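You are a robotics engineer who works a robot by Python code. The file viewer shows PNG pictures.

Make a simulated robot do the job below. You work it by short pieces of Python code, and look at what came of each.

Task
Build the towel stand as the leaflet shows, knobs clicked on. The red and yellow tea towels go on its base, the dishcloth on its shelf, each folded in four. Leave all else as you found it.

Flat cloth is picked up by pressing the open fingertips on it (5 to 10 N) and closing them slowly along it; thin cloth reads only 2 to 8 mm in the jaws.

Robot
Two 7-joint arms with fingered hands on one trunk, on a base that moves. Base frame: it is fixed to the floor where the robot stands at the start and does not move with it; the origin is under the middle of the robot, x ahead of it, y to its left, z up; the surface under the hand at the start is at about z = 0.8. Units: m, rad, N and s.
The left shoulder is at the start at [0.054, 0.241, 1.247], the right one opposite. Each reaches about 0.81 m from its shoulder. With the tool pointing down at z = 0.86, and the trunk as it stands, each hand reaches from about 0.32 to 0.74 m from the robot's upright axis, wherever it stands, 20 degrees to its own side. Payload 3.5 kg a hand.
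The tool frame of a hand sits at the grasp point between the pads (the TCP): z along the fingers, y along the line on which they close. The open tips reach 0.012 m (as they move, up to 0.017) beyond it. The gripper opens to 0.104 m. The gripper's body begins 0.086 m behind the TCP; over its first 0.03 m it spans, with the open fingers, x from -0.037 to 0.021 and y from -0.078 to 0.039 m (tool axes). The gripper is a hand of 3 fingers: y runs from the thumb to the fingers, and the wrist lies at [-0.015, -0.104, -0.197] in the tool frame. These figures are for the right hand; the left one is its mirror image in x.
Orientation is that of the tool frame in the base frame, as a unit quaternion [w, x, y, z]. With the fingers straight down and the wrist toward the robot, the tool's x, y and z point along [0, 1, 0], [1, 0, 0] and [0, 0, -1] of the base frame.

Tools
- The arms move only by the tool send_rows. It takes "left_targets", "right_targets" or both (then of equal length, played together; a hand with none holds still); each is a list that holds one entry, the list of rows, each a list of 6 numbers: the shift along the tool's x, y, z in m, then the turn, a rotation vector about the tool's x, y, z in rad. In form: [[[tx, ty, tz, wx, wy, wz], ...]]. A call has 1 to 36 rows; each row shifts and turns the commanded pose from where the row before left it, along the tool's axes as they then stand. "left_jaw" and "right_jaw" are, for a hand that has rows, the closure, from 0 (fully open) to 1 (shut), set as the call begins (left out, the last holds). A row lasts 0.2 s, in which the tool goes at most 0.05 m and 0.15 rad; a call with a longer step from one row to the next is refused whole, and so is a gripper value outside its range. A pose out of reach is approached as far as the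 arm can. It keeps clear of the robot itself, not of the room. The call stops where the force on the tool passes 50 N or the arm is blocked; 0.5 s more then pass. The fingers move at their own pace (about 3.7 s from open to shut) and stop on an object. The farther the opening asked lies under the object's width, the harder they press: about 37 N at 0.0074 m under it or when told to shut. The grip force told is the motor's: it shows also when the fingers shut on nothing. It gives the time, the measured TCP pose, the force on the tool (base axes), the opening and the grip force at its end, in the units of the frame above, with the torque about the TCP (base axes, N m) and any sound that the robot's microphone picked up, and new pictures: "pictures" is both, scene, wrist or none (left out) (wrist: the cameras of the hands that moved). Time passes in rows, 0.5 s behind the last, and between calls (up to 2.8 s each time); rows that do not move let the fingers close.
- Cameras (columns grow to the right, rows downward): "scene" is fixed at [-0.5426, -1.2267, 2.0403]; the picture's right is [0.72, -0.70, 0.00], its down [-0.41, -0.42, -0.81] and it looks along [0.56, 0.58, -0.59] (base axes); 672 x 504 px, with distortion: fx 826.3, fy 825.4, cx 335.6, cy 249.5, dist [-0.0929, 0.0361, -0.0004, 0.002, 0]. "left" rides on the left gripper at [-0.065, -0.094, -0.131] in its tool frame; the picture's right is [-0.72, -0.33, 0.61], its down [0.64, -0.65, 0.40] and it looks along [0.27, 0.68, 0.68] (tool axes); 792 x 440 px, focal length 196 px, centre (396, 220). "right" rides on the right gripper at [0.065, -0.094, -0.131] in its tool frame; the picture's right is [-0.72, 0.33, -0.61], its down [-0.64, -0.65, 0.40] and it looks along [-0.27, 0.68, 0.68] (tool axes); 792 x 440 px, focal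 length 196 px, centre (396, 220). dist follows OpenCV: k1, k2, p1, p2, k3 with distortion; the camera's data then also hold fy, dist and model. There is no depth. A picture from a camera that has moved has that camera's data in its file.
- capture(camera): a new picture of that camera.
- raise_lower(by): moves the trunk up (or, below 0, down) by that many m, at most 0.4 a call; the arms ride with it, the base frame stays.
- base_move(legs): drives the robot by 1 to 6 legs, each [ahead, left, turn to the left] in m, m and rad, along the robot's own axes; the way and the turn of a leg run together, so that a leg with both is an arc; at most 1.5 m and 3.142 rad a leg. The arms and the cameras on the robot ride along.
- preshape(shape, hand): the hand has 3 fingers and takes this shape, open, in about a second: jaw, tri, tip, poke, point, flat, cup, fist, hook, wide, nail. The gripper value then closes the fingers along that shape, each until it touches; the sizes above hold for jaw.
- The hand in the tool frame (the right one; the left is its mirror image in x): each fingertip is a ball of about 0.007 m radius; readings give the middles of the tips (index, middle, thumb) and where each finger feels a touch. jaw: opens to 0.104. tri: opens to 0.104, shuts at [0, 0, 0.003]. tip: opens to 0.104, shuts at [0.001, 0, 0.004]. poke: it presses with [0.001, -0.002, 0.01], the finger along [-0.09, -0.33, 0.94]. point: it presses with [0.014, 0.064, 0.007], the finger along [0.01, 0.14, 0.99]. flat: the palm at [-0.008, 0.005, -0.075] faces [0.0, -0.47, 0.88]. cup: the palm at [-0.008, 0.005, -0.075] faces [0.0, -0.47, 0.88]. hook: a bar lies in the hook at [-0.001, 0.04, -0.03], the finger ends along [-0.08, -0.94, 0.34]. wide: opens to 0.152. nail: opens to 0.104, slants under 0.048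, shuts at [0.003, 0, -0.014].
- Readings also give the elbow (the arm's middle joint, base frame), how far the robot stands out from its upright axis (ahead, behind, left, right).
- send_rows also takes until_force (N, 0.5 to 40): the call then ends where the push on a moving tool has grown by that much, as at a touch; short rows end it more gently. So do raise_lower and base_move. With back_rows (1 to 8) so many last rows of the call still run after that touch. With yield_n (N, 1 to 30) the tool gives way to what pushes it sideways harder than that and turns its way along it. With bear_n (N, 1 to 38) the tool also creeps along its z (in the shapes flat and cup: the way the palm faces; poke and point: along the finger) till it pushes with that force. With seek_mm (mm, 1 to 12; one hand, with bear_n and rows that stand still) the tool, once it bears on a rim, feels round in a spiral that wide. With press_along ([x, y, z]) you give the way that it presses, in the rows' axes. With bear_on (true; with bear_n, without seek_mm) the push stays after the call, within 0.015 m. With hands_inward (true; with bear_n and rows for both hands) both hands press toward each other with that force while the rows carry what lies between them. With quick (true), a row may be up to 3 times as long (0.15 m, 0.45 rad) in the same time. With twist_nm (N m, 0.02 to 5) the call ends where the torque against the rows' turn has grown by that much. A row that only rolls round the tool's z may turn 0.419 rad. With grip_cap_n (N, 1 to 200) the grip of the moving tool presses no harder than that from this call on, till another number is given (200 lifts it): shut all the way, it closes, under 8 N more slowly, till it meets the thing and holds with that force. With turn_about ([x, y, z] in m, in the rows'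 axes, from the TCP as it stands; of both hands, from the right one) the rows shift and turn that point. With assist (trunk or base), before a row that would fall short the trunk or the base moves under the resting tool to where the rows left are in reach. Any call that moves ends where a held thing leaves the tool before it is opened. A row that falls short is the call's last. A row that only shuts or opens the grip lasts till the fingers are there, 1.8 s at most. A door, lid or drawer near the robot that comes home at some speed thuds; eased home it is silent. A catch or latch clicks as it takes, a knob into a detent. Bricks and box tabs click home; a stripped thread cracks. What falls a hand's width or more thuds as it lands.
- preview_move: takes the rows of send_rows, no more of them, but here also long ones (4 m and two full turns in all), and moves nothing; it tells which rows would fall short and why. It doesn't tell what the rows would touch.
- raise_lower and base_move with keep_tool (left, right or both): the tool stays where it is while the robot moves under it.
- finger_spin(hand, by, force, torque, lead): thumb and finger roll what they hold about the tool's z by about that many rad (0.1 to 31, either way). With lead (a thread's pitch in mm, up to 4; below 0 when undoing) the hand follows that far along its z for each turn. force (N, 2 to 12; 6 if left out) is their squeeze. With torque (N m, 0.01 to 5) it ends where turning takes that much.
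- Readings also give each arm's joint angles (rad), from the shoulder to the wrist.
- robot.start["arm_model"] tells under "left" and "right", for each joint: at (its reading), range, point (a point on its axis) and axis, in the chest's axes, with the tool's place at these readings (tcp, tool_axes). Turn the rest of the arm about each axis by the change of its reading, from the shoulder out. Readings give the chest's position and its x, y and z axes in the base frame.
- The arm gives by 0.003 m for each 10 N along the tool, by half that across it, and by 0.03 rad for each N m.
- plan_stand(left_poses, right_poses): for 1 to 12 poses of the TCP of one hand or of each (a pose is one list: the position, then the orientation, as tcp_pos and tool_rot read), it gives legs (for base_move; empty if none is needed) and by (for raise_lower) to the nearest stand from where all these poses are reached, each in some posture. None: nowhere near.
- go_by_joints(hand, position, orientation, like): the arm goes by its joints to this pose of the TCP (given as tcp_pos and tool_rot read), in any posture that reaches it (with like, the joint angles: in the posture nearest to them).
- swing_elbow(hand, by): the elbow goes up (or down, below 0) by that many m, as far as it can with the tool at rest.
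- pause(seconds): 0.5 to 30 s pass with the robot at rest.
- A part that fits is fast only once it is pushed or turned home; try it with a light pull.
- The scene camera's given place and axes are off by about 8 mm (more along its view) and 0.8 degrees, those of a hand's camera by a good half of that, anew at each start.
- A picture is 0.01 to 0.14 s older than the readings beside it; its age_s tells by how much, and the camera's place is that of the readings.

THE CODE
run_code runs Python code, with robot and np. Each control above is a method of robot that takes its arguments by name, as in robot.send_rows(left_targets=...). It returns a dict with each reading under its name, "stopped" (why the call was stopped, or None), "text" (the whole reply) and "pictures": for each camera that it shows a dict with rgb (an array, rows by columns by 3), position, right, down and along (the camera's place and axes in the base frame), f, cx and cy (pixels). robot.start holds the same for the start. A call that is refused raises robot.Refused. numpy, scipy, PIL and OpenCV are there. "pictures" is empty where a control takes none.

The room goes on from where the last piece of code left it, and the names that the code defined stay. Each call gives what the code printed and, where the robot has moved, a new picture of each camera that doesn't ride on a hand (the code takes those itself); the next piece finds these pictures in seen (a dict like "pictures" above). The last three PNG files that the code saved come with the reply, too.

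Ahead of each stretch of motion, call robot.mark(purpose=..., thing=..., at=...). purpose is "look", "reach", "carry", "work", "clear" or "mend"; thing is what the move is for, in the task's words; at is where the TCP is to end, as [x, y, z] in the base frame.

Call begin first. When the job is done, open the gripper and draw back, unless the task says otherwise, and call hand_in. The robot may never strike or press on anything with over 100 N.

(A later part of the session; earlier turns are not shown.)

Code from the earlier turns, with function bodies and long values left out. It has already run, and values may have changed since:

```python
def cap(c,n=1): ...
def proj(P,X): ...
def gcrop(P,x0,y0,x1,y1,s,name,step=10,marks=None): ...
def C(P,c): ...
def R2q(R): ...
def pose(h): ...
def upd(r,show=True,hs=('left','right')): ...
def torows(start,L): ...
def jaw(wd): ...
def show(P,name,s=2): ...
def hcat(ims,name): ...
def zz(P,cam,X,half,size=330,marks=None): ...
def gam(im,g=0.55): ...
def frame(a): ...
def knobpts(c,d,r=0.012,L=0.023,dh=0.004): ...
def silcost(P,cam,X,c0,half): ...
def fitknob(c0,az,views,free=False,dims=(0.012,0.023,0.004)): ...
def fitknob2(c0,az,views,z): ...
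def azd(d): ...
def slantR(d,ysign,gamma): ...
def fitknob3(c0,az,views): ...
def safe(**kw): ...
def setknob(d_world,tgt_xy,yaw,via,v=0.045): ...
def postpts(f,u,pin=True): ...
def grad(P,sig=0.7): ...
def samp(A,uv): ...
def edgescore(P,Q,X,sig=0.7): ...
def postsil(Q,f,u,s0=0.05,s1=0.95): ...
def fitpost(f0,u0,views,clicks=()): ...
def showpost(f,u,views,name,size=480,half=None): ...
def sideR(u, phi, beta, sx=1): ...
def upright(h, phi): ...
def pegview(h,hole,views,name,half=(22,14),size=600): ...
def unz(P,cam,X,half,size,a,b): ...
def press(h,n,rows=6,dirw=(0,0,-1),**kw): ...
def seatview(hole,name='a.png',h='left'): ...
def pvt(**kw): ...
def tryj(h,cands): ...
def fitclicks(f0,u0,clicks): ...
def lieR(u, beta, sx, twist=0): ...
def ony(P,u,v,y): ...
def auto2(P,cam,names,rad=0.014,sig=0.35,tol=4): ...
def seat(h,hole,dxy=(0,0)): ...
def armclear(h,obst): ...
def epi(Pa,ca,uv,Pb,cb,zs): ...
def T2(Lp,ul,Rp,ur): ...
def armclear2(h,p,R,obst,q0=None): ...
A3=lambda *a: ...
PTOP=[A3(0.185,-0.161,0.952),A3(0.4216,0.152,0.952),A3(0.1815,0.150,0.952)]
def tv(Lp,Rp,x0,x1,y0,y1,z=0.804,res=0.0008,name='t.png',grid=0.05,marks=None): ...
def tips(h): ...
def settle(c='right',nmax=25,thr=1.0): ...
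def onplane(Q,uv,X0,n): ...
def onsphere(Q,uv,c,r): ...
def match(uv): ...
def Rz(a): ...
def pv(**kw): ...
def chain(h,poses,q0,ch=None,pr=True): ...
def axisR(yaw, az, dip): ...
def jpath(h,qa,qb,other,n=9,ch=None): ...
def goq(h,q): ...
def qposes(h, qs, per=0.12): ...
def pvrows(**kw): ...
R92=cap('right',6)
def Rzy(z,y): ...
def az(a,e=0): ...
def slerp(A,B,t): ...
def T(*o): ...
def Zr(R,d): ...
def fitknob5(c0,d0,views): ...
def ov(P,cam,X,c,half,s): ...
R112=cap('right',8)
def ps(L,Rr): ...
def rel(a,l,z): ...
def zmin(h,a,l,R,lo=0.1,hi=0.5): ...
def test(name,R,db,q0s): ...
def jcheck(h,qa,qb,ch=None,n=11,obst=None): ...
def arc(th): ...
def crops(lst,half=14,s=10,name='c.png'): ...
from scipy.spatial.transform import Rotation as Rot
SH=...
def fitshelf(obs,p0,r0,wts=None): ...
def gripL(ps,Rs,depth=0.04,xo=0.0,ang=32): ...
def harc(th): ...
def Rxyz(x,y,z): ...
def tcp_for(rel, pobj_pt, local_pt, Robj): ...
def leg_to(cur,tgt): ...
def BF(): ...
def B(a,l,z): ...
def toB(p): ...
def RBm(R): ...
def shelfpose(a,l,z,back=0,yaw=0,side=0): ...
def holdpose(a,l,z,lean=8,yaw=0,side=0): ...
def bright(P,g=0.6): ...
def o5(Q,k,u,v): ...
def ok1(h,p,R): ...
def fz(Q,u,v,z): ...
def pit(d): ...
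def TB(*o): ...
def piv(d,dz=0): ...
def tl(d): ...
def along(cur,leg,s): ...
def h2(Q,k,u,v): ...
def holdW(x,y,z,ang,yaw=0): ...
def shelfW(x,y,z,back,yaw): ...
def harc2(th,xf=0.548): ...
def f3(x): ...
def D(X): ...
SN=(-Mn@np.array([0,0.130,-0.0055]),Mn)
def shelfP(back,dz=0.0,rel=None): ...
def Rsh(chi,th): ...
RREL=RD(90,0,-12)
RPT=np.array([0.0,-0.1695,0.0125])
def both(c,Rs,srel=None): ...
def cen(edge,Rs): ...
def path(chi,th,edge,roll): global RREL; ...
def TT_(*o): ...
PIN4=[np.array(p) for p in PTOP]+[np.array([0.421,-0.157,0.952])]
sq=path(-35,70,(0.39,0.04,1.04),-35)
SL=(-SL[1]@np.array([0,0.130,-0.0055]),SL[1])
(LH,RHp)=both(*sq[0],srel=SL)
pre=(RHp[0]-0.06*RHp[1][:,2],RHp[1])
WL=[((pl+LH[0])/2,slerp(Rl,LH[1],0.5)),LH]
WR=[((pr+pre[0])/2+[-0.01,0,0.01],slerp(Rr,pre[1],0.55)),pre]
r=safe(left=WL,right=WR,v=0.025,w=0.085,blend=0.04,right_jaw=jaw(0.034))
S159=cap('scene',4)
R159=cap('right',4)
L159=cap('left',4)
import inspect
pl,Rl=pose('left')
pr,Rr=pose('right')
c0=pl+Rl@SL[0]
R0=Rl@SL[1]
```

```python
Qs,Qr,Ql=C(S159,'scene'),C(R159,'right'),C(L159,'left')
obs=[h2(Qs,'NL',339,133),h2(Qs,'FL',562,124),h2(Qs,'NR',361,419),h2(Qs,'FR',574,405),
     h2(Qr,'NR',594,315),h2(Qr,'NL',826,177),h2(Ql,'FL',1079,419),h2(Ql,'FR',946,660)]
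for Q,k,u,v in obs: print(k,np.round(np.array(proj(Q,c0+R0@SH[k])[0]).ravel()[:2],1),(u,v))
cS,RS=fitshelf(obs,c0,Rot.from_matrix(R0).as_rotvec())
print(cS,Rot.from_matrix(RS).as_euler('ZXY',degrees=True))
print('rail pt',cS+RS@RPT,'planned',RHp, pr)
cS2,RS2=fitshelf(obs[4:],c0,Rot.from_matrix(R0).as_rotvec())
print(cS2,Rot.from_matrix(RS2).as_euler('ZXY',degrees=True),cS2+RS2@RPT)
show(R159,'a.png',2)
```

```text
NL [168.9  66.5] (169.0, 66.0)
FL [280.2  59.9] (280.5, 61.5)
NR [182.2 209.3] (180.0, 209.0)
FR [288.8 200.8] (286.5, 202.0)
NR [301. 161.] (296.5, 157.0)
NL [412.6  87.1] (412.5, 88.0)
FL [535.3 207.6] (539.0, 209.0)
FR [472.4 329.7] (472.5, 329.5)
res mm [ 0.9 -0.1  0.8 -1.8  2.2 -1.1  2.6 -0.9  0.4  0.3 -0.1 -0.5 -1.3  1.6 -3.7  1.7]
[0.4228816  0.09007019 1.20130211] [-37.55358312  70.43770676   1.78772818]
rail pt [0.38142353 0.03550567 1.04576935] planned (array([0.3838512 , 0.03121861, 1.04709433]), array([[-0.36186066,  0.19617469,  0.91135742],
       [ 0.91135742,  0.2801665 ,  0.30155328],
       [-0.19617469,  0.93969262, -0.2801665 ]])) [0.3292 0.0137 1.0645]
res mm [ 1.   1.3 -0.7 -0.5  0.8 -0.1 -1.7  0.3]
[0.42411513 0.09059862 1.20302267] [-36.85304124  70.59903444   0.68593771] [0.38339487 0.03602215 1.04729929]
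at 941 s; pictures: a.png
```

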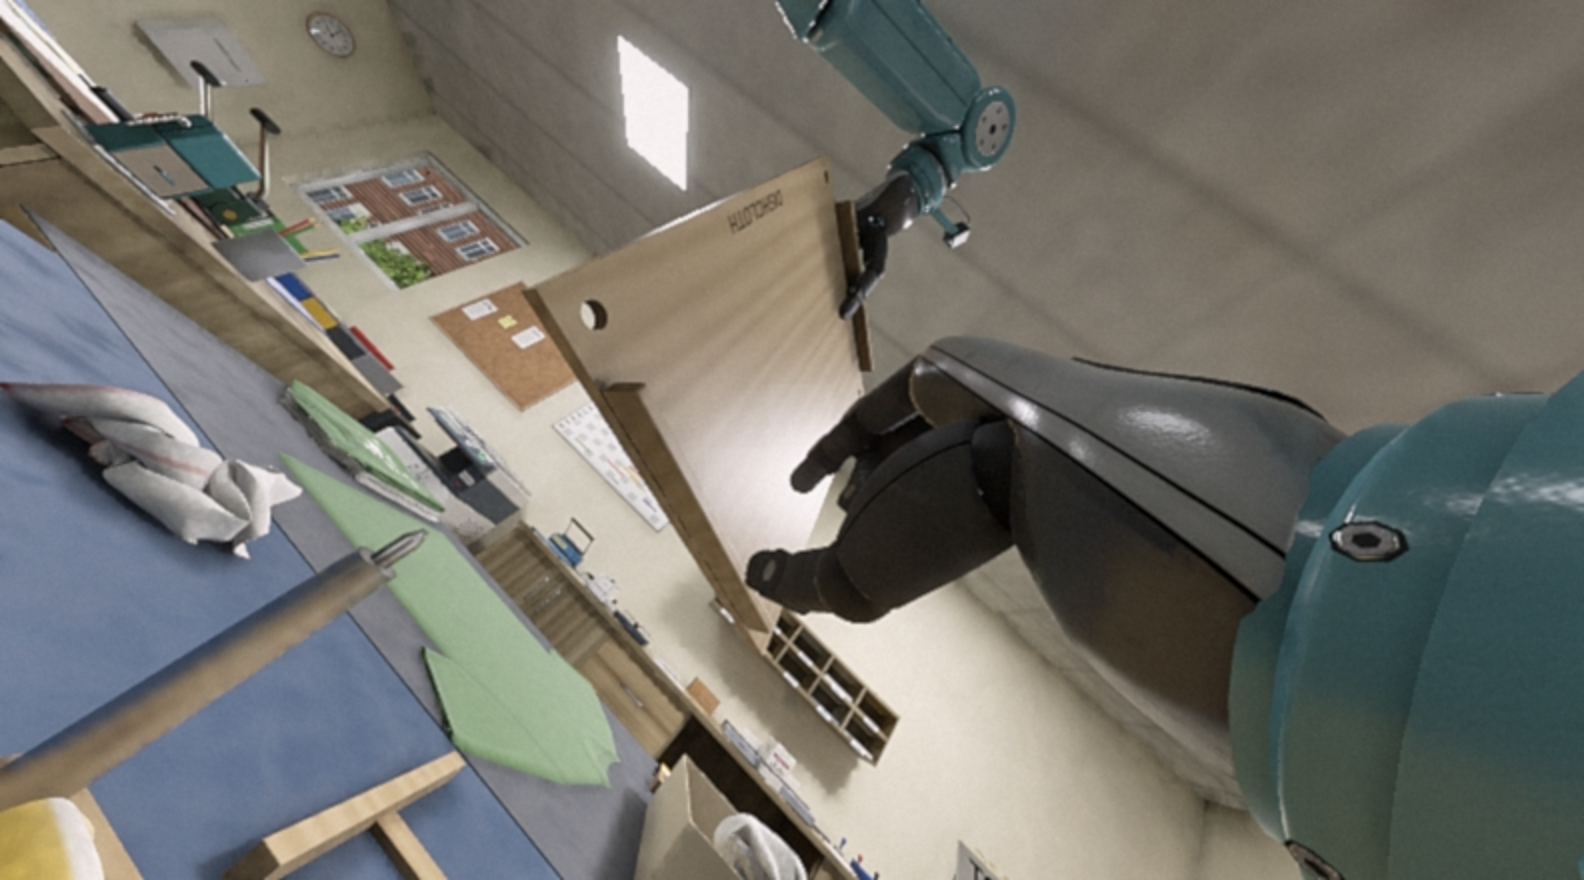

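```python
import os,glob
fs=sorted(glob.glob('*.png'),key=os.path.getmtime)
print(len(fs),fs[:60])
names=[k for k,v in globals().items() if isinstance(v,dict) and 'rgb' in v]
print(names)
# best view of leaflet
ctr=np.array([0.578,-0.52,0.935]);nrm=np.array([-0.877,0,0.48])
best=[]
for k in names:
    P=globals()[k]
    try:
        d=ctr-np.array(P['position']);z=d@np.array(P['along'])
        if z<=0: continue
        u=P['cx']+P['f']*(d@np.array(P['right']))/z;v=P['cy']+P['f']*(d@np.array(P['down']))/z
        if 60<u<P['rgb'].shape[1]-60 and 60<v<P['rgb'].shape[0]-60:
            best.append((P['f']/z*abs(d@nrm)/np.linalg.norm(d),k))
    except Exception as e: pass
print(sorted(best)[::-1][:15])
```

```text
14 ['scene0.png', 'l0.png', 'r0.png', 'y.png', 'w.png', 'b.png', 't.png', 's0.png', 'r2.png', 'c.png', 's.png', 'r.png', 'l.png', 'a.png']
['L', 'S0', 'Sc', 'Lc', 'Rc', 'S1', 'L1', 'R1', 'L2', 'R2', 'Q', 'R3', 'L3', 'S3', 'R4', 'L4', 'S4', 'R5', 'L5', 'S5', 'r5', 'l5', 's5', 'r4', 'R6', 'R7', 'R8', 'R9', 'L9', 'S9', 'r6', 'r8', 'R10', 'L10', 'R11', 'L11', 'R12', 'L12', 'S12', 'R13', 'L13', 'S13', 'Ql', 'R14', 'L14', 'L15', 'S14', 'R16', 'L16', 'S16', 'S17', 'R18', 'L18', 'R19', 'L19', 'R20', 'L20', 'S20', 'R21', 'L21', 'S21', 'S22', 'R22', 'L22', 'L23', 'R24', 'L24', 'R25', 'L25', 'S25', 'R26', 'L26', 'S26', 'S27', 'R27', 'L27', 'R28', 'L28', 'S28', 'S29', 'S', 'S30', 'QL', 'QS', 'L6', 'L7', 'S7', 'L8', 'S8', 'S10', 'QR', 'R15', 'S15', 'R17', 'L17', 'S18', 'Q2', 'S24', 'R29', 'L29', 'S29b', 'R30', 'L30', 'S30b', 'R31', 'L31', 'S31', 'R32', 'L32', 'S32', 'R33', 'L33', 'S33', 'R34', 'L34', 'S34', 'L35', 'R35', 'L36', 'R36', 'L37', 'R38', 'S38', 'L38', 'R39', 'S39', 'L39', 'R40', 'S40', 'L40', 'R41', 'R42', 'L42', 'R43', 'S43', 'R44', 'S44', 'L44', 'R45', 'S45', 'L45',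 'R46', 'L46', 'S46', 'R47', 'S47', 'QR6', 'R48', 'L49', 'R49', 'S49', 'L50', 'R50', 'S50', 'L51', 'R51', 'S51', 'L52', 'S52', 'QL2', 'L53', 'S53', 'L54', 'S54', 'QL4', 'L55', 'S55', 'QL5', 'L56', 'QS0', 'QL0', 'L57', 'S57', 'QL7', 'L58', 'QL8', 'L59', 'L60', 'L61', 'R61', 'S61', 'L62', 'L63', 'R63', 'S63', 'L64', 'R64', 'S64', 'L65', 'R65', 'S65', 'L66', 'R66', 'S66', 'L67', 'R67', 'S67', 'L68', 'R68', 'L69', 'R69', 'L70', 'R70', 'S70', 'L71', 'R71', 'S71', 'Q7', 'L72', 'R72', 'S72', 'L73', 'R73', 'L74', 'S74', 'R74', 'Q3', 'L75', 'R75', 'L76', 'R76', 'S76', 'L77', 'R77', 'S77', 'L78', 'Q8', 'L79', 'L80', 'S80', 'Q0', 'R80', 'L81', 'S81', 'Q4', 'Q1', 'L82', 'S82', 'L83', 'Q3_', 'L84', 'Q4_', 'L85', 'Q5', 'L86', 'L87', 'R87', 'S87', 'L88', 'R88', 'S88', 'S89', 'L89', 'R89', 'S90', 'L90', 'R90', 'S91', 'L91', 'R91', 'S92', 'L92', 'R92', 'S93', 'L93', 'R93', 'S94', 'R94', 'S95', 'R95', 'S96', 'R96', 'S97', 'L97', 'R97', 'S98', 'L98', 'R98', 'S99', 'L99', 'R99', 'S100', 'L100', 'R100', 'L101', 'R101', 'L102', 'R102', 'S102', 'L103', 'R103', 'S104', 'L104', 'R104', 'S105', 'L105', 'R105', 'S106', 'L106', 'R106', 'S107', 'L107', 'R107', 'R110', 'S110', 'R111', 'S111', 'R112', 'S112', 'R113', 'R114', 'S114', 'R115', 'L115', 'S116', 'R116', 'S117', 'R117', 'L117', 'S118', 'L118', 'R118', 'L119', 'R119', 'S120', 'L120', 'R120', 'L121', 'S122', 'R122', 'L122', 'R123', 'S124', 'R124', 'S125', 'R125', 'S126', 'R126', 'L126', 'S127', 'R127', 'L127', 'S128', 'R128', 'L128', 'R129', 'L129', 'R130', 'L130', 'R131', 'L131', 'R132', 'L132', 'L133', 'L134', 'R134', 'L135', 'R135', 'L136', 'R136', 'R137', 'L137', 'R138', 'L138', 'R139', 'L139', 'L140', 'L141', 'L142', 'R142', 'L143', 'R143', 'S143', 'S144', 'R144', 'S145', 'R145', 'S146', 'L146', 'L147', 'R147', 'S147', 'L148', 'R148', 'L149',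 'R149', 'L150', 'R150', 'L151', 'R151', 'L152', 'R152', 'R153', 'R154', 'R155', 'L155', 'S155', 'R156', 'S157', 'R157', 'S158', 'R158', 'L158', 'Rc7', 'S159', 'R159', 'L159', 'Qs', 'Qr']
[(np.float64(558.558068804233), 'R92'), (np.float64(469.68613519528446), 'R112'), (np.float64(460.78152197178207), 'R113'), (np.float64(430.19549627366115), 's5'), (np.float64(430.1147988136987), 'Sc'), (np.float64(430.1147988136987), 'Qs'), (np.float64(430.1147988136987), 'QS0'), (np.float64(430.1147988136987), 'QS'), (np.float64(428.2733787059052), 'S99'), (np.float64(428.2733787059052), 'S98'), (np.float64(428.2733787059052), 'S97'), (np.float64(428.2733787059052), 'S96'), (np.float64(428.2733787059052), 'S95'), (np.float64(428.2733787059052), 'S94'), (np.float64(428.2733787059052), 'S93')]
at 941 s; pictures: none, as the robot has not moved
```

```python
import cv2
from PIL import Image
def rect(Q,X0,ex,ey,W,H,s):
    uu,vv=np.meshgrid(np.arange(int(W*s))/s,np.arange(int(H*s))/s)
    X=np.array(X0)[None,None]+uu[...,None]*np.array(ex)+vv[...,None]*np.array(ey)
    d=X-np.array(Q['position']);z=d@np.array(Q['along'])
    u=Q['cx']+Q['f']*(d@np.array(Q['right']))/z;v=Q['cy']+Q['f']*(d@np.array(Q['down']))/z
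    return cv2.remap(Q['rgb'],u.astype(np.float32),v.astype(np.float32),cv2.INTER_CUBIC)
ey=np.array([0.505,-0.32,0.803])-np.array([0.65,-0.32,1.068]);ey/=np.linalg.norm(ey)
im=[rect(C(P,'right'),[0.655,-0.30,1.078],[0,-1,0],ey,0.45,0.32,2000) for P in (R92,R112)]
Image.fromarray(np.vstack(im)).save('a.png')
```

```text
at 941 s; pictures: a.png
```

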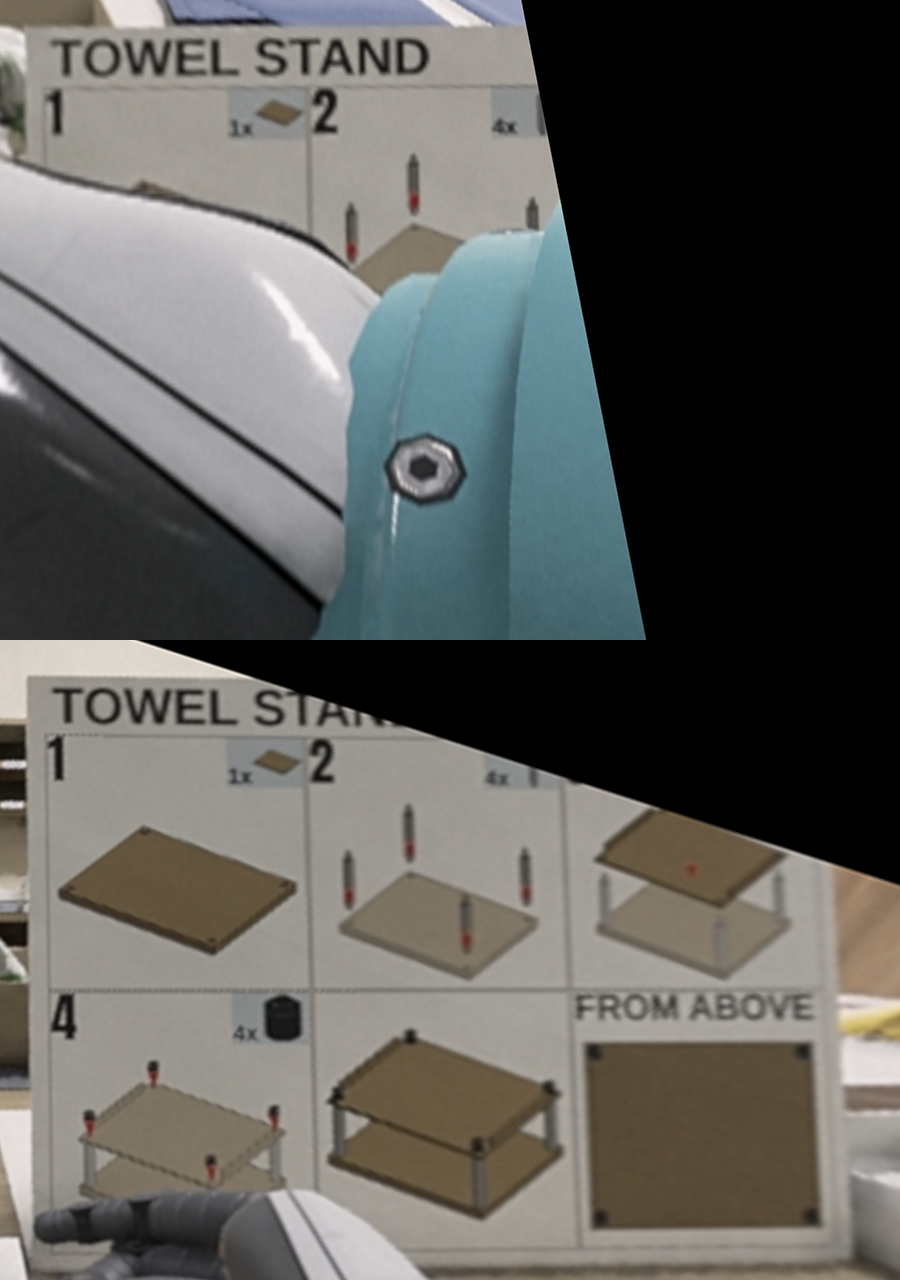

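```python
cM=(cS+cS2)/2; RM=slerp(RS,RS2,0.5)
pg=cM+RM@RPT; Rg=RM@RREL
print(pg, pv(right=[(pg-Rg[:,2]*0.025,Rg),(pg-Rg[:,2]*0.002,Rg)],v=0.02))
robot.mark(purpose='reach',thing='shelf',at=[float(x) for x in pg])
r=safe(right=[(pg-Rg[:,2]*0.025,Rg),(pg-Rg[:,2]*0.002,Rg)],v=0.015,until_force=4)
R160=cap('right',2);L160=cap('left',2);S160=cap('scene',2)
show(R160,'r.png',2);show(L160,'l.png',2)
```

```text
[0.38240905 0.03576449 1.04653369] OK
t 943.4 stopped: None
  right [0.3804 0.0348 1.0468] yaw 52.7 z [ 0.92  0.29 -0.28] F [-1.5, 0.0, 2.0] w 0.033 g 0.1
  | left_touch: [[-0.0058, 0.002, 0.0024], [0.0095, 0.0026, 0.0036], [0.0, -0.0045, 0.0015]] | right joints allow a turn about the tool's z of: [0.0, -5.236]
at 943 s; pictures: scene, r.png, l.png
```

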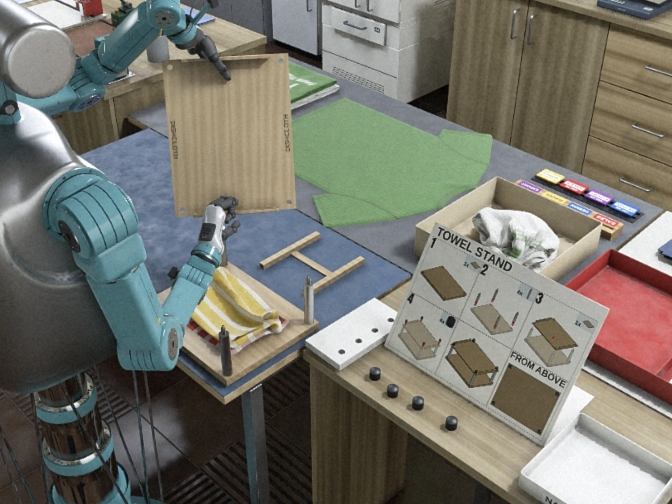

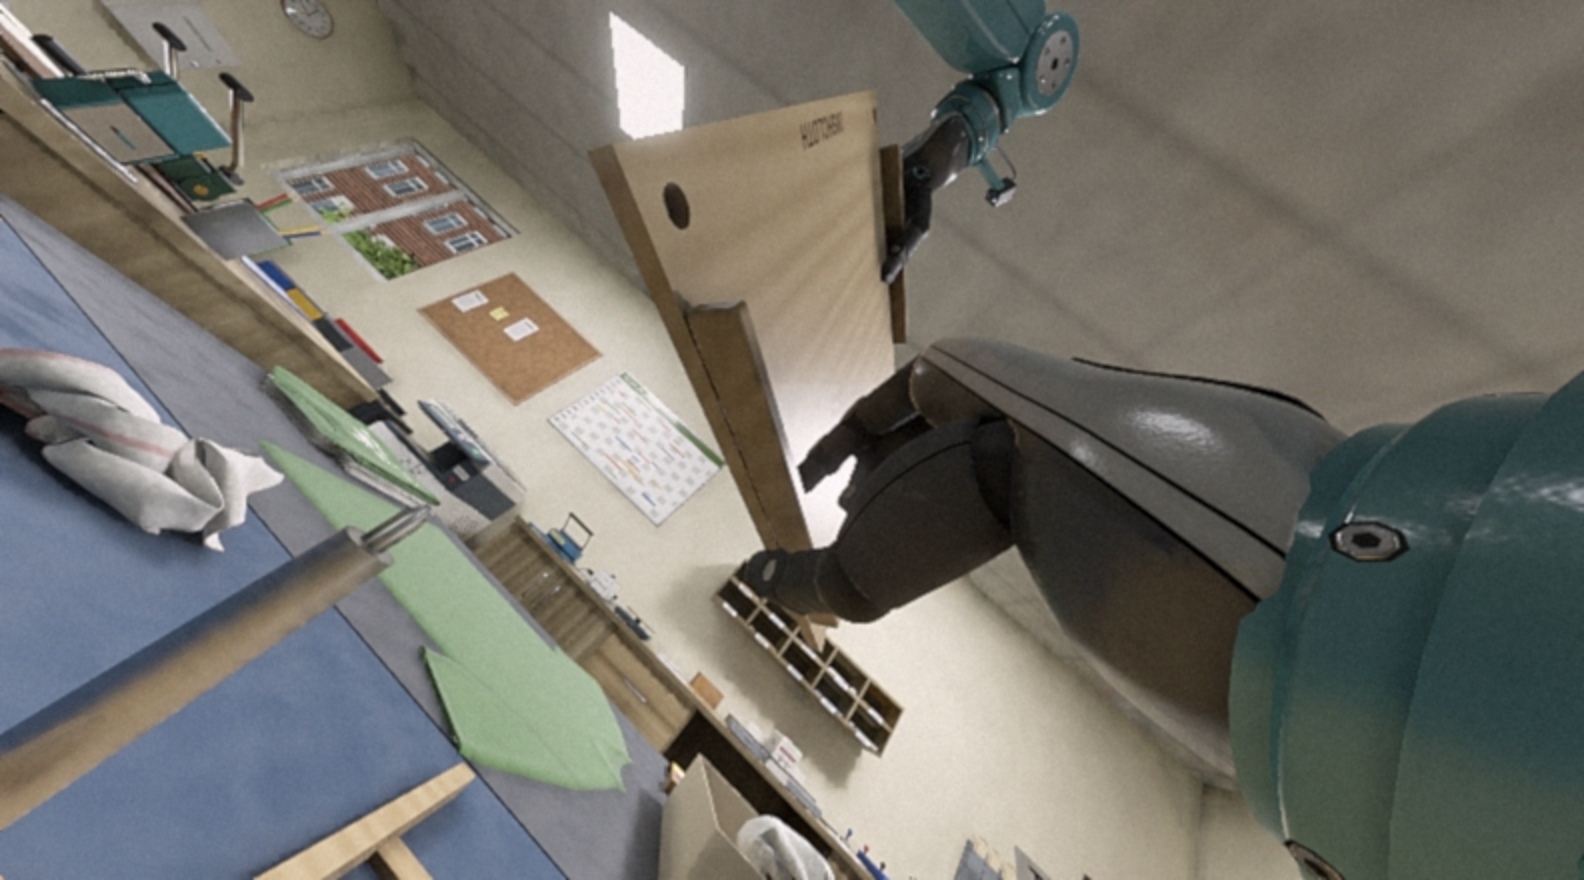

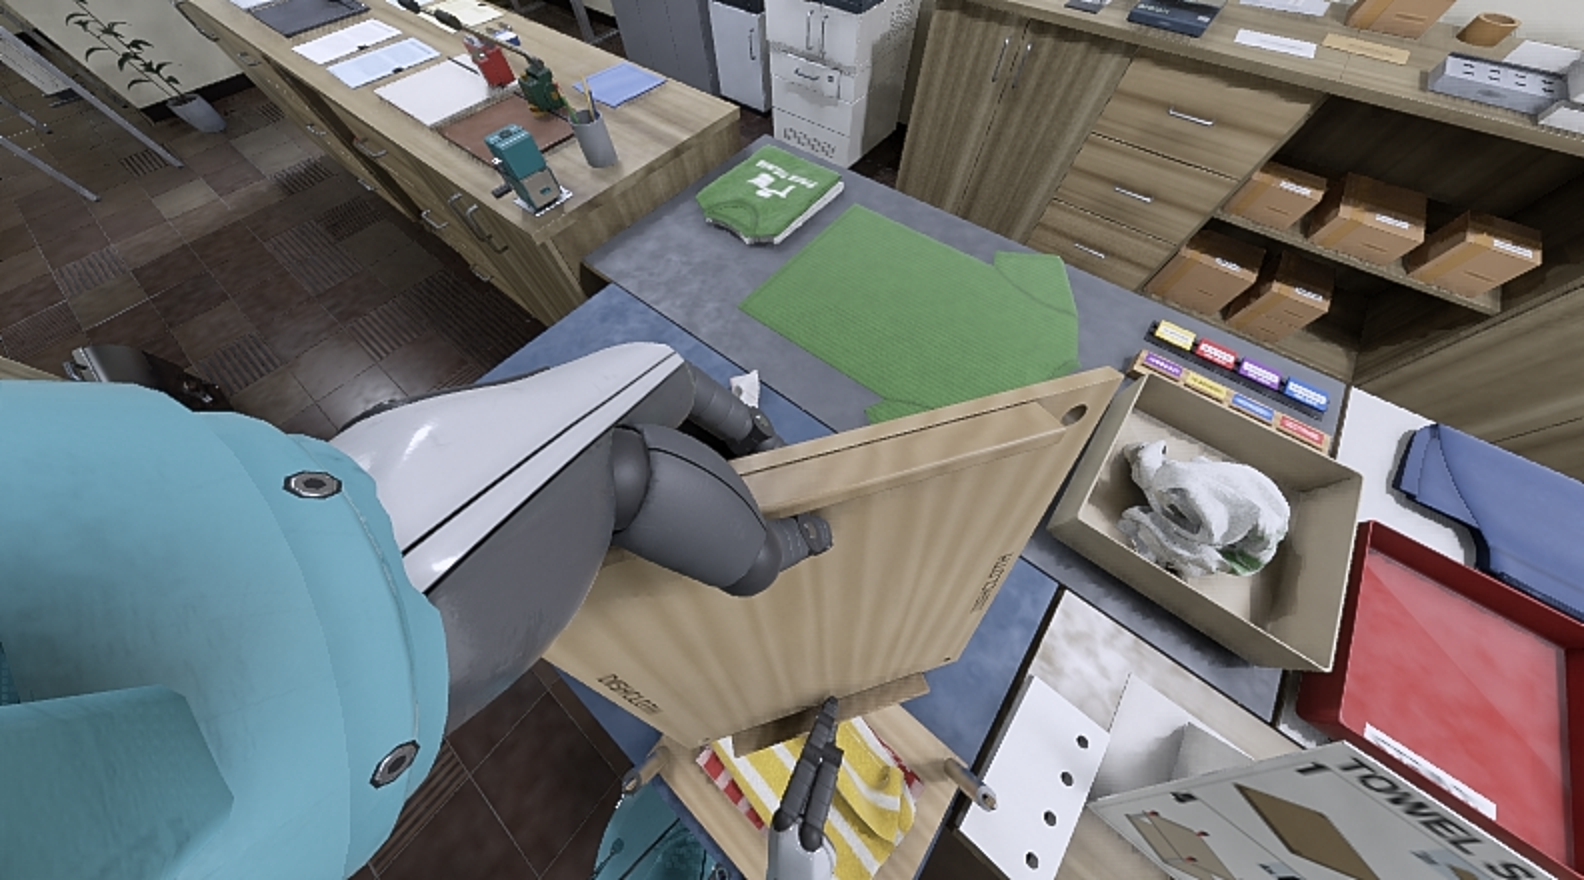

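```python
Qs,Qr,Ql=C(S160,'scene'),C(R160,'right'),C(L160,'left')
obs=[h2(Qr,'NR',677,205),h2(Qr,[-0.135,-0.1725,0],611,147),h2(Qr,[-0.135,0.1725,0],871,91),h2(Qr,[0.095,-0.1725,0.015],838,622),h2(Qr,[-0.095,-0.1725,0.015],738,307),
     h2(Ql,'FL',1074,414),h2(Ql,'FR',947,659),h2(Ql,'NR',706,741)]
cS,RS=fitshelf(obs,cM,Rot.from_matrix(RM).as_rotvec())
print(cS,Rot.from_matrix(RS).as_euler('ZXY',degrees=True))
pr,Rr=pose('right')
print('TCP in shelf',RS.T@(pr-cS))
print([ (k,v) for k,v in r.items() if 'tip' in k])
for t in ([0.001,0.0235,0.004],[0.001,-0.0235,0.004],[0.001,0,0.004]): print(RS.T@(pr+Rr@np.array(t)-cS))
gcrop(R160,330,200,450,340,8,'a.png',10)
```

```text
res mm [ 1.4  1.5  1.5  0.8  1.1 -0.9 -0.3  3.1 -2.5  1.2 -0.4 -2.6  0.1  1.9 -4.4 -1.2]
[0.42534572 0.0895351  1.20333575] [-36.20338268  69.44533847   1.15151184]
TCP in shelf [-0.00416372 -0.17139823  0.01117138]
[('left_fingertips', [[-0.0053, 0.0072, 0.0022], [0.0089, 0.007, 0.0029], [-0.0006, -0.0101, 0.0011]]), ('right_fingertips', [[-0.0001, 0.0238, 0.0044], [-0.0088, -0.004, -0.0479], [0.0, -0.0249, 0.0028]])]
[-0.00251777 -0.14782902  0.0078498 ]
[-0.00278531 -0.19481703  0.00682286]
[-0.00265154 -0.17132302  0.00733633]
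at 943 s; pictures: a.png
```

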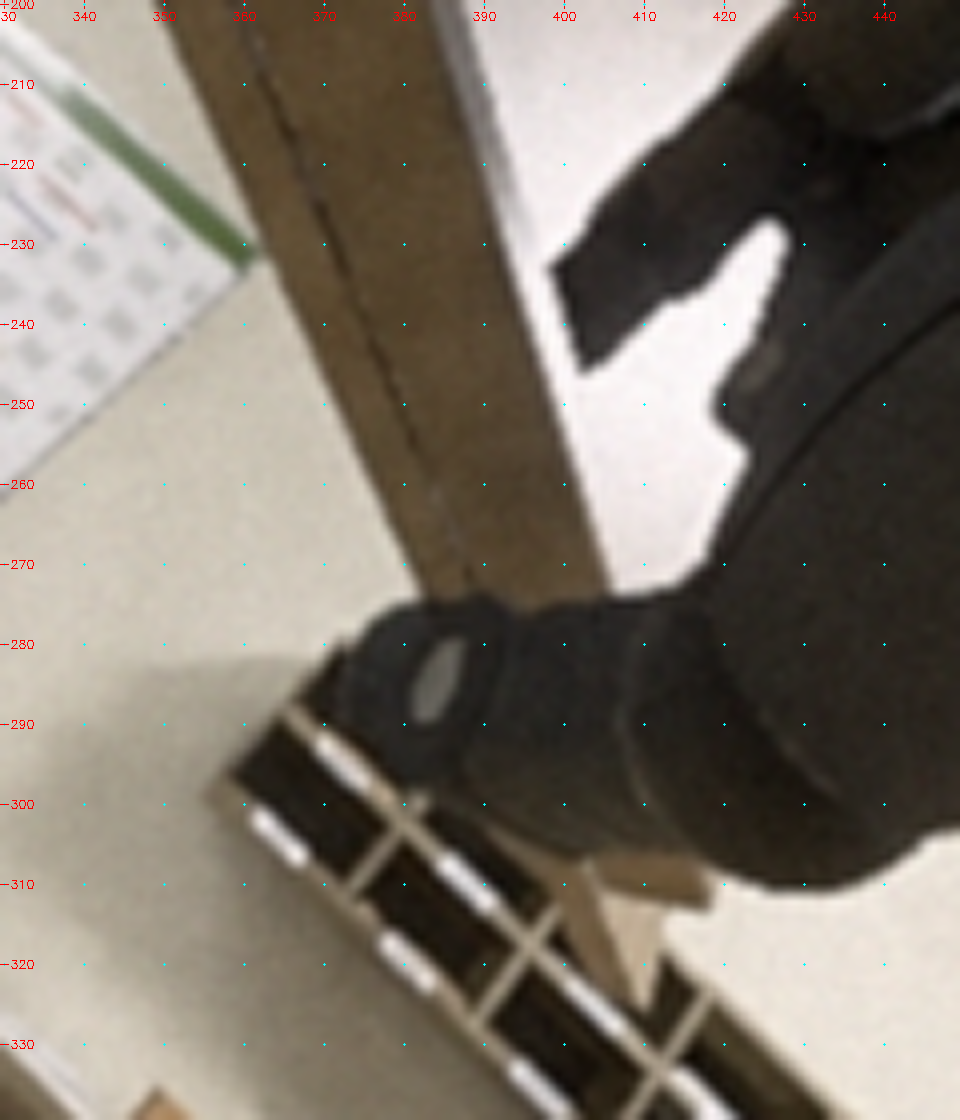

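```python
robot.mark(purpose='reach',thing='shelf',at=[float(x) for x in pr])
r=upd(robot.send_rows(right_targets=[[[0.]*6]*8],right_jaw=1.0,grip_cap_n=24),True,('right',))
print(r['text'][-1500:])
```

```text
t 946.3 stopped: None
  right [0.3808 0.0347 1.0471] yaw 52.9 z [ 0.92  0.29 -0.28] F [-1.3, 0.2, 3.2] w 0.0022 g 23.9
  | left_mean force: [-1.25, 1.53, -7.15] | left_touch: [[-0.006, 0.0022, 0.0019], [0.0099, 0.0026, 0.0029], [-0.0004, -0.0053, 0.002]] | right_mean force: [-1.33, 0.03, 2.64] | right_touch: [[0.0017, 0.0045, 0.0033], -, [-0.0007, -0.0038, 0.0027]] | right joints allow a turn about the tool's z of: [0.0, -5.236]
time: 946.3
left_tcp_pos: [0.4523, 0.1293, 1.3214]
left_tool_rot: [0.23, 0.2, 0.927, -0.216]
left_wrist_force: [-1.4, 1.4, -8.2]
left_mean force: [-1.25, 1.53, -7.15]
left_ft_torque: [0.07, -0.48, -0.11]
left_width: 0.0055
left_grip_force: 37.0
left_shape: jaw
left_fingertips: [[-0.0053, 0.0072, 0.0022], [0.0089, 0.007, 0.0029], [-0.0006, -0.0101, 0.0011]]
left_touch: [[-0.006, 0.0022, 0.0019], [0.0099, 0.0026, 0.0029], [-0.0004, -0.0053, 0.002]]
left_joint angles: [1.335, 0.379, -0.73, 1.66, 0.681, -2.011, 2.032]
left_elbow: [0.198, 0.316, 1.322]
right_tcp_pos: [0.3808, 0.0347, 1.0471]
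right_tool_rot: [0.4, 0.407, 0.687, 0.45]
right_wrist_force: [-1.3, 0.2, 3.2]
right_mean force: [-1.33, 0.03, 2.64]
right_ft_torque: [-0.03, 0.33, -0.06]
right_width: 0.0022
right_grip_force: 23.9
right_shape: tip
right_fingertips: [[0.001, 0.0084, 0.0045], [-0.0087, -0.0028, -0.0575], [0.0, -0.0078, 0.0017]]
right_touch: [[0.0017, 0.0045, 0.0033], -, [-0.0007, -0.0038, 0.0027]]
right_joint angles: [0.162, -0.014, -0.714, 1.29, 0.536, 0.588, -0.681]
right_elbow: [-0.024, -0.236, 1.081]
right joints allow a turn about the tool's z of: [0.0, -5.236]
trunk travel left (down, up): [-0.472, 0.282]
robot x, y, heading: [-0.1148, -0.0218, -0.001]
stands out: [0.59, 0.24, 0.41, 0.3]
chest position: [-0.1043, -0.0186, 1.3777]
chest axes: [[0.9995, 0.0007, -0.0315], [-0.0007, 1.0, -0.0001], [0.0315, 0.0001, 0.9995]]
at 946 s; pictures: scene
```

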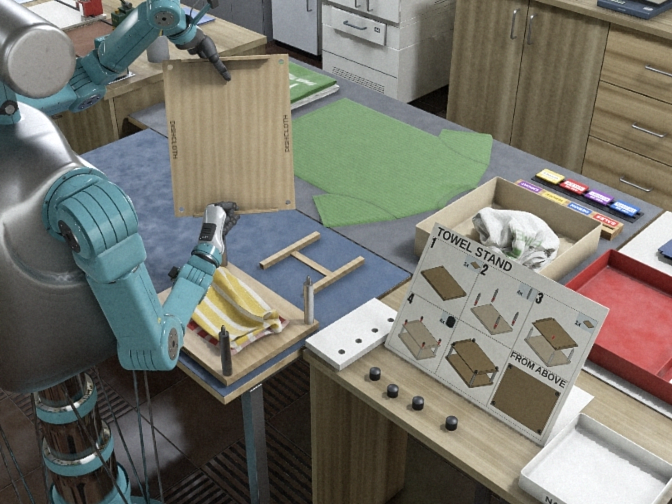

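```python
pl,Rl=pose('left');pr,Rr=pose('right')
cA=(cS+cM)/2;RA=slerp(RS,RM,0.5)
aL=RA.T@(pl-cA);aR=RA.T@(pr-cA);oL=RA.T@Rl;oR=RA.T@Rr
print('aL',aL,'aR',aR)
print('twist vs neutral',np.degrees(Rot.from_matrix(SN[1].T@oL.T).as_rotvec()), np.degrees(Rot.from_matrix(RREL@oR.T).as_rotvec()))
def two(c,Rs,s=1.0):
    c=np.array(c,float)
    return (c+Rs@aL,Rs@slerp(oL,SN[1].T,0.6*s)),(c+Rs@aR,Rs@oR)
sq=path(-35,70,(0.39,0.04,1.04),-35)
for c,Rs in sq: print(f3(c),np.round(Rot.from_matrix(Rs).as_euler('ZXY',degrees=True),1))
W=[two(c,Rs,s) for (c,Rs),s in zip(sq[1:],(0.4,0.8,1,1))]
print(pv(left=[w[0] for w in W],right=[w[1] for w in W],v=0.02,w=0.06))
```

```text
aL [-0.00107393  0.12799001 -0.00471704] aR [-0.0022342  -0.17032924  0.01278087]
twist vs neutral [ 2.38626335 -3.20123474 -1.350472  ] [-0.71814762  0.20084812  0.10547616]
[0.424, 0.088, 1.202] [-35.  70.  -0.]
[0.394, 0.065, 1.177] [-22.6  52.5  -0. ]
[0.363, 0.042, 1.151] [-12.1  35.   -0. ]
[0.333, 0.019, 1.126] [-4.  17.5  0. ]
[0.302, -0.004, 1.1] [0.5 0.  0. ]
OK
at 946 s; pictures: scene
```

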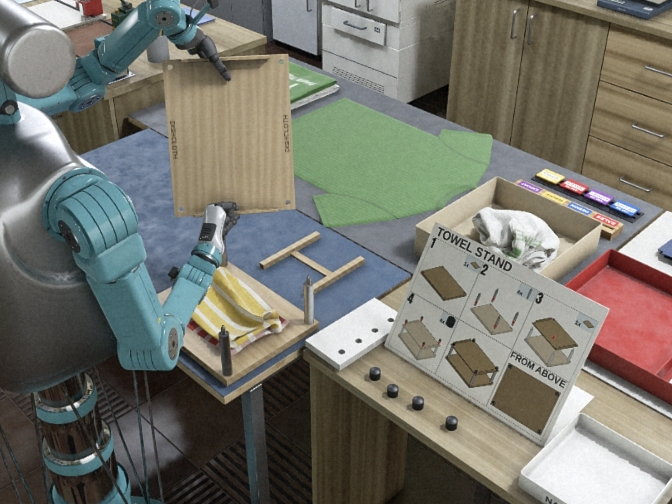

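```python
cE=np.array([0.3025,-0.004,1.10])
def shelfpath(s):
    Rn=Rsh(-35*(1-s)**1.5+0.5*s,70*(1-s))
    dR=Rot.from_matrix(RA@Rsh(-35,70).T).as_rotvec()*(max(0,1-2*s))
    return cA*(1-s)+cE*s,Rot.from_rotvec(dR).as_matrix()@Rn
N=26
vel=np.ones(N);vel[0]=vel[-1]=0.35;vel[1]=vel[-2]=0.7
ss=np.cumsum(vel)/vel.sum()
PP=[two(*shelfpath(s),min(1,1.5*s)) for s in ss]
rowsL=torows(pose('left'),[p[0] for p in PP]);rowsR=torows(pose('right'),[p[1] for p in PP])
print(np.abs(np.array(rowsL)).max(0),np.abs(np.array(rowsR)).max(0))
print(robot.preview_move(left_targets=[rowsL],right_targets=[rowsR])['text'])
ql=r['left_joint angles'];qr=r['right_joint angles']
_=chain('left',[p[0] for p in PP[::3]]+[PP[-1][0]],ql)
_=chain('right',[p[1] for p in PP[::2]]+[PP[-1][1]],qr)
```

```text
[0.00961907 0.01038095 0.00320561 0.04160081 0.01812228 0.05559369] [0.00831384 0.00579142 0.00953196 0.03570545 0.03442925 0.04827908]
every row is in reach
left fingertips at the last pose, as now bent (base frame): [[0.307, 0.125, 1.089], [0.295, 0.116, 1.088], [0.303, 0.122, 1.105]]
right fingertips at the last pose, as now bent (base frame): [[0.303, -0.166, 1.109], [0.275, -0.177, 1.165], [0.303, -0.182, 1.11]]
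[0.451 0.13  1.319] [ 1.37  0.42 -0.79  1.66  0.76 -1.98  2.09] 0.0 0.0 elbow [0.2  0.33 1.33] forearm down -38
[0.44  0.136 1.3  ] [ 1.32  0.46 -0.78  1.69  0.85 -1.98  2.25] 0.0 0.0 elbow [0.19 0.34 1.32] forearm down -37
[0.425 0.142 1.276] [ 1.22  0.5  -0.7   1.76  0.9  -1.98  2.4 ] 0.0 0.0 elbow [0.18 0.35 1.29] forearm down -38
[0.406 0.146 1.249] [ 1.07  0.55 -0.61  1.86  0.95 -1.95  2.54] 0.0 0.0 elbow [0.16 0.36 1.26] forearm down -39
[0.385 0.148 1.221] [ 0.9   0.59 -0.51  1.97  0.99 -1.88  2.66] 0.0 0.0 elbow [0.13 0.38 1.23] forearm down -39
[0.363 0.147 1.191] [ 0.7   0.63 -0.41  2.08  1.   -1.77  2.75] 0.0 0.0 elbow [0.09 0.39 1.2 ] forearm down -37
[0.341 0.143 1.16 ] [ 0.47  0.64 -0.31  2.17  0.99 -1.62  2.8 ] 0.0 0.0 elbow [0.05 0.39 1.16] forearm down -34
[0.319 0.135 1.128] [ 0.24  0.62 -0.23  2.21  0.98 -1.44  2.79] 0.0 0.0 elbow [-0.01  0.39  1.14] forearm down -28
[0.302 0.125 1.099] [ 0.05  0.58 -0.17  2.2   0.99 -1.27  2.72] 0.0 0.0 elbow [-0.05  0.38  1.12] forearm down -21
[0.3   0.124 1.095] [ 0.03  0.57 -0.17  2.2   1.   -1.24  2.7 ] 0.0 0.0 elbow [-0.06  0.38  1.12] forearm down -20
[0.378 0.03  1.047] [ 0.15  0.01 -0.71  1.33  0.54  0.55 -0.68] 0.0 0.0 elbow [-0.03 -0.24  1.08] forearm down 15
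[0.367 0.01  1.046] [ 0.11  0.12 -0.7   1.5   0.56  0.39 -0.68] 0.0 0.0 elbow [-0.04 -0.28  1.08] forearm down 11
[ 0.356 -0.014  1.047] [ 0.1   0.25 -0.69  1.65  0.58  0.22 -0.65] 0.0 0.0 elbow [-0.04 -0.32  1.08] forearm down 8
[ 0.347 -0.038  1.05 ] [ 0.11  0.39 -0.69  1.77  0.61  0.08 -0.62] 0.0 0.0 elbow [-0.04 -0.36  1.09] forearm down 5
[ 0.34  -0.06   1.053] [ 0.14  0.52 -0.71  1.87  0.65 -0.03 -0.58] 0.0 0.0 elbow [-0.03 -0.39  1.11] forearm down 4
[ 0.335 -0.081  1.058] [ 0.21  0.66 -0.75  1.94  0.7  -0.11 -0.55] 0.0 0.0 elbow [-0.02 -0.43  1.13] forearm down 4
[ 0.33  -0.1    1.064] [ 0.31  0.78 -0.81  1.99  0.78 -0.18 -0.55] 0.0 0.0 elbow [-0.   -0.46  1.16] forearm down 4
[ 0.327 -0.117  1.071] [ 0.41  0.89 -0.89  2.04  0.87 -0.25 -0.57] 0.0 0.0 elbow [ 0.01 -0.48  1.19] forearm down 5
[ 0.323 -0.133  1.078] [ 0.52  0.97 -0.95  2.08  0.97 -0.33 -0.63] 0.0 0.0 elbow [ 0.02 -0.49  1.22] forearm down 5
[ 0.319 -0.146  1.087] [ 0.6   1.02 -0.97  2.12  1.04 -0.43 -0.68] 0.0 0.0 elbow [ 0.03 -0.5   1.24] forearm down 4
[ 0.315 -0.157  1.095] [ 0.67  1.05 -0.98  2.16  1.07 -0.54 -0.71] 0.0 0.0 elbow [ 0.03 -0.51  1.25] forearm down 2
[ 0.309 -0.167  1.104] [ 0.73  1.06 -0.99  2.2   1.07 -0.67 -0.71] 0.0 0.0 elbow [ 0.04 -0.51  1.26] forearm down -0
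[ 0.303 -0.173  1.111] [ 0.77  1.06 -0.99  2.24  1.05 -0.78 -0.69] 0.0 0.0 elbow [ 0.04 -0.51  1.26] forearm down -3
[ 0.302 -0.174  1.113] [ 0.78  1.06 -0.99  2.25  1.05 -0.81 -0.68] 0.0 0.0 elbow [ 0.04 -0.51  1.27] forearm down -3
at 946 s; pictures: scene
```

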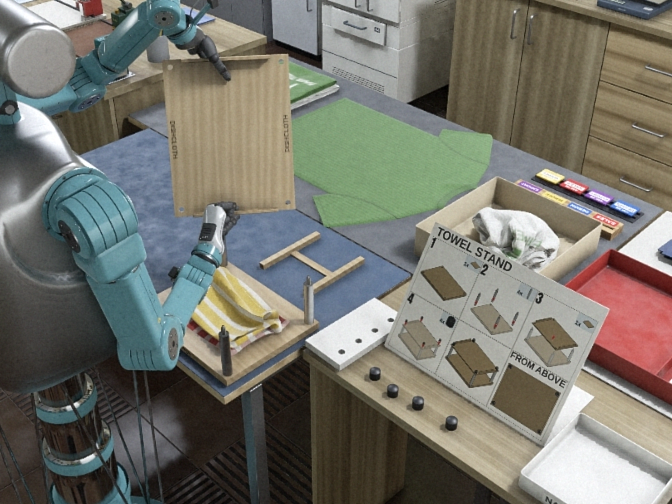

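```python
robot.mark(purpose='carry',thing='shelf',at=[float(x) for x in PP[-1][0][0]])
r=upd(robot.send_rows(left_targets=[rowsL],right_targets=[rowsR],until_force=12),True,('left','right'))
print(r['left_joint angles'],r['right_joint angles'],r['left_ft_torque'],r['right_ft_torque'],r['chest position'])
print(pose('left')[0]-PP[-1][0][0],pose('right')[0]-PP[-1][1][0])
R161=cap('right',2);L161=cap('left',2);S161=cap('scene',2)
show(R161,'r.png',2);show(L161,'l.png',2)
```

```text
t 959.0 stopped: None
  left [0.3007 0.1236 1.0957] yaw 141.2 z [ 0.57 -0.82 -0.08] F [-2.7, 4.2, -7.5] w 0.0053 g 37.0
  right [ 0.3012 -0.1737  1.1125] yaw 90.1 z [ 0.58  0.01 -0.82] F [-0.8, -1.6, -0.4] w 0.0018 g 23.9
  | left_touch: [[-0.0066, 0.0033, 0.0015], [0.0109, 0.0027, 0.003], [-0.0017, -0.005, 0.0018]] | right_touch: [[0.0012, 0.0036, 0.0037], -, [0.0003, -0.0045, 0.0034]] | left joints allow a turn about the tool's z of: [6.283, -0.873] | right joints allow a turn about the tool's z of: [2.269, -4.014]
[0.023, 0.538, -0.148, 2.196, 0.995, -1.269, 2.686] [0.834, 1.079, -1.061, 2.255, 1.03, -0.777, -0.641] [-0.44, -0.57, 0.06] [-0.02, 0.06, -0.01] [-0.1044, -0.0186, 1.3781]
[ 0.0003908  -0.00037576  0.00041704] [-0.00055227  0.00064226 -0.00028087]
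at 959 s; pictures: scene, r.png, l.png
```

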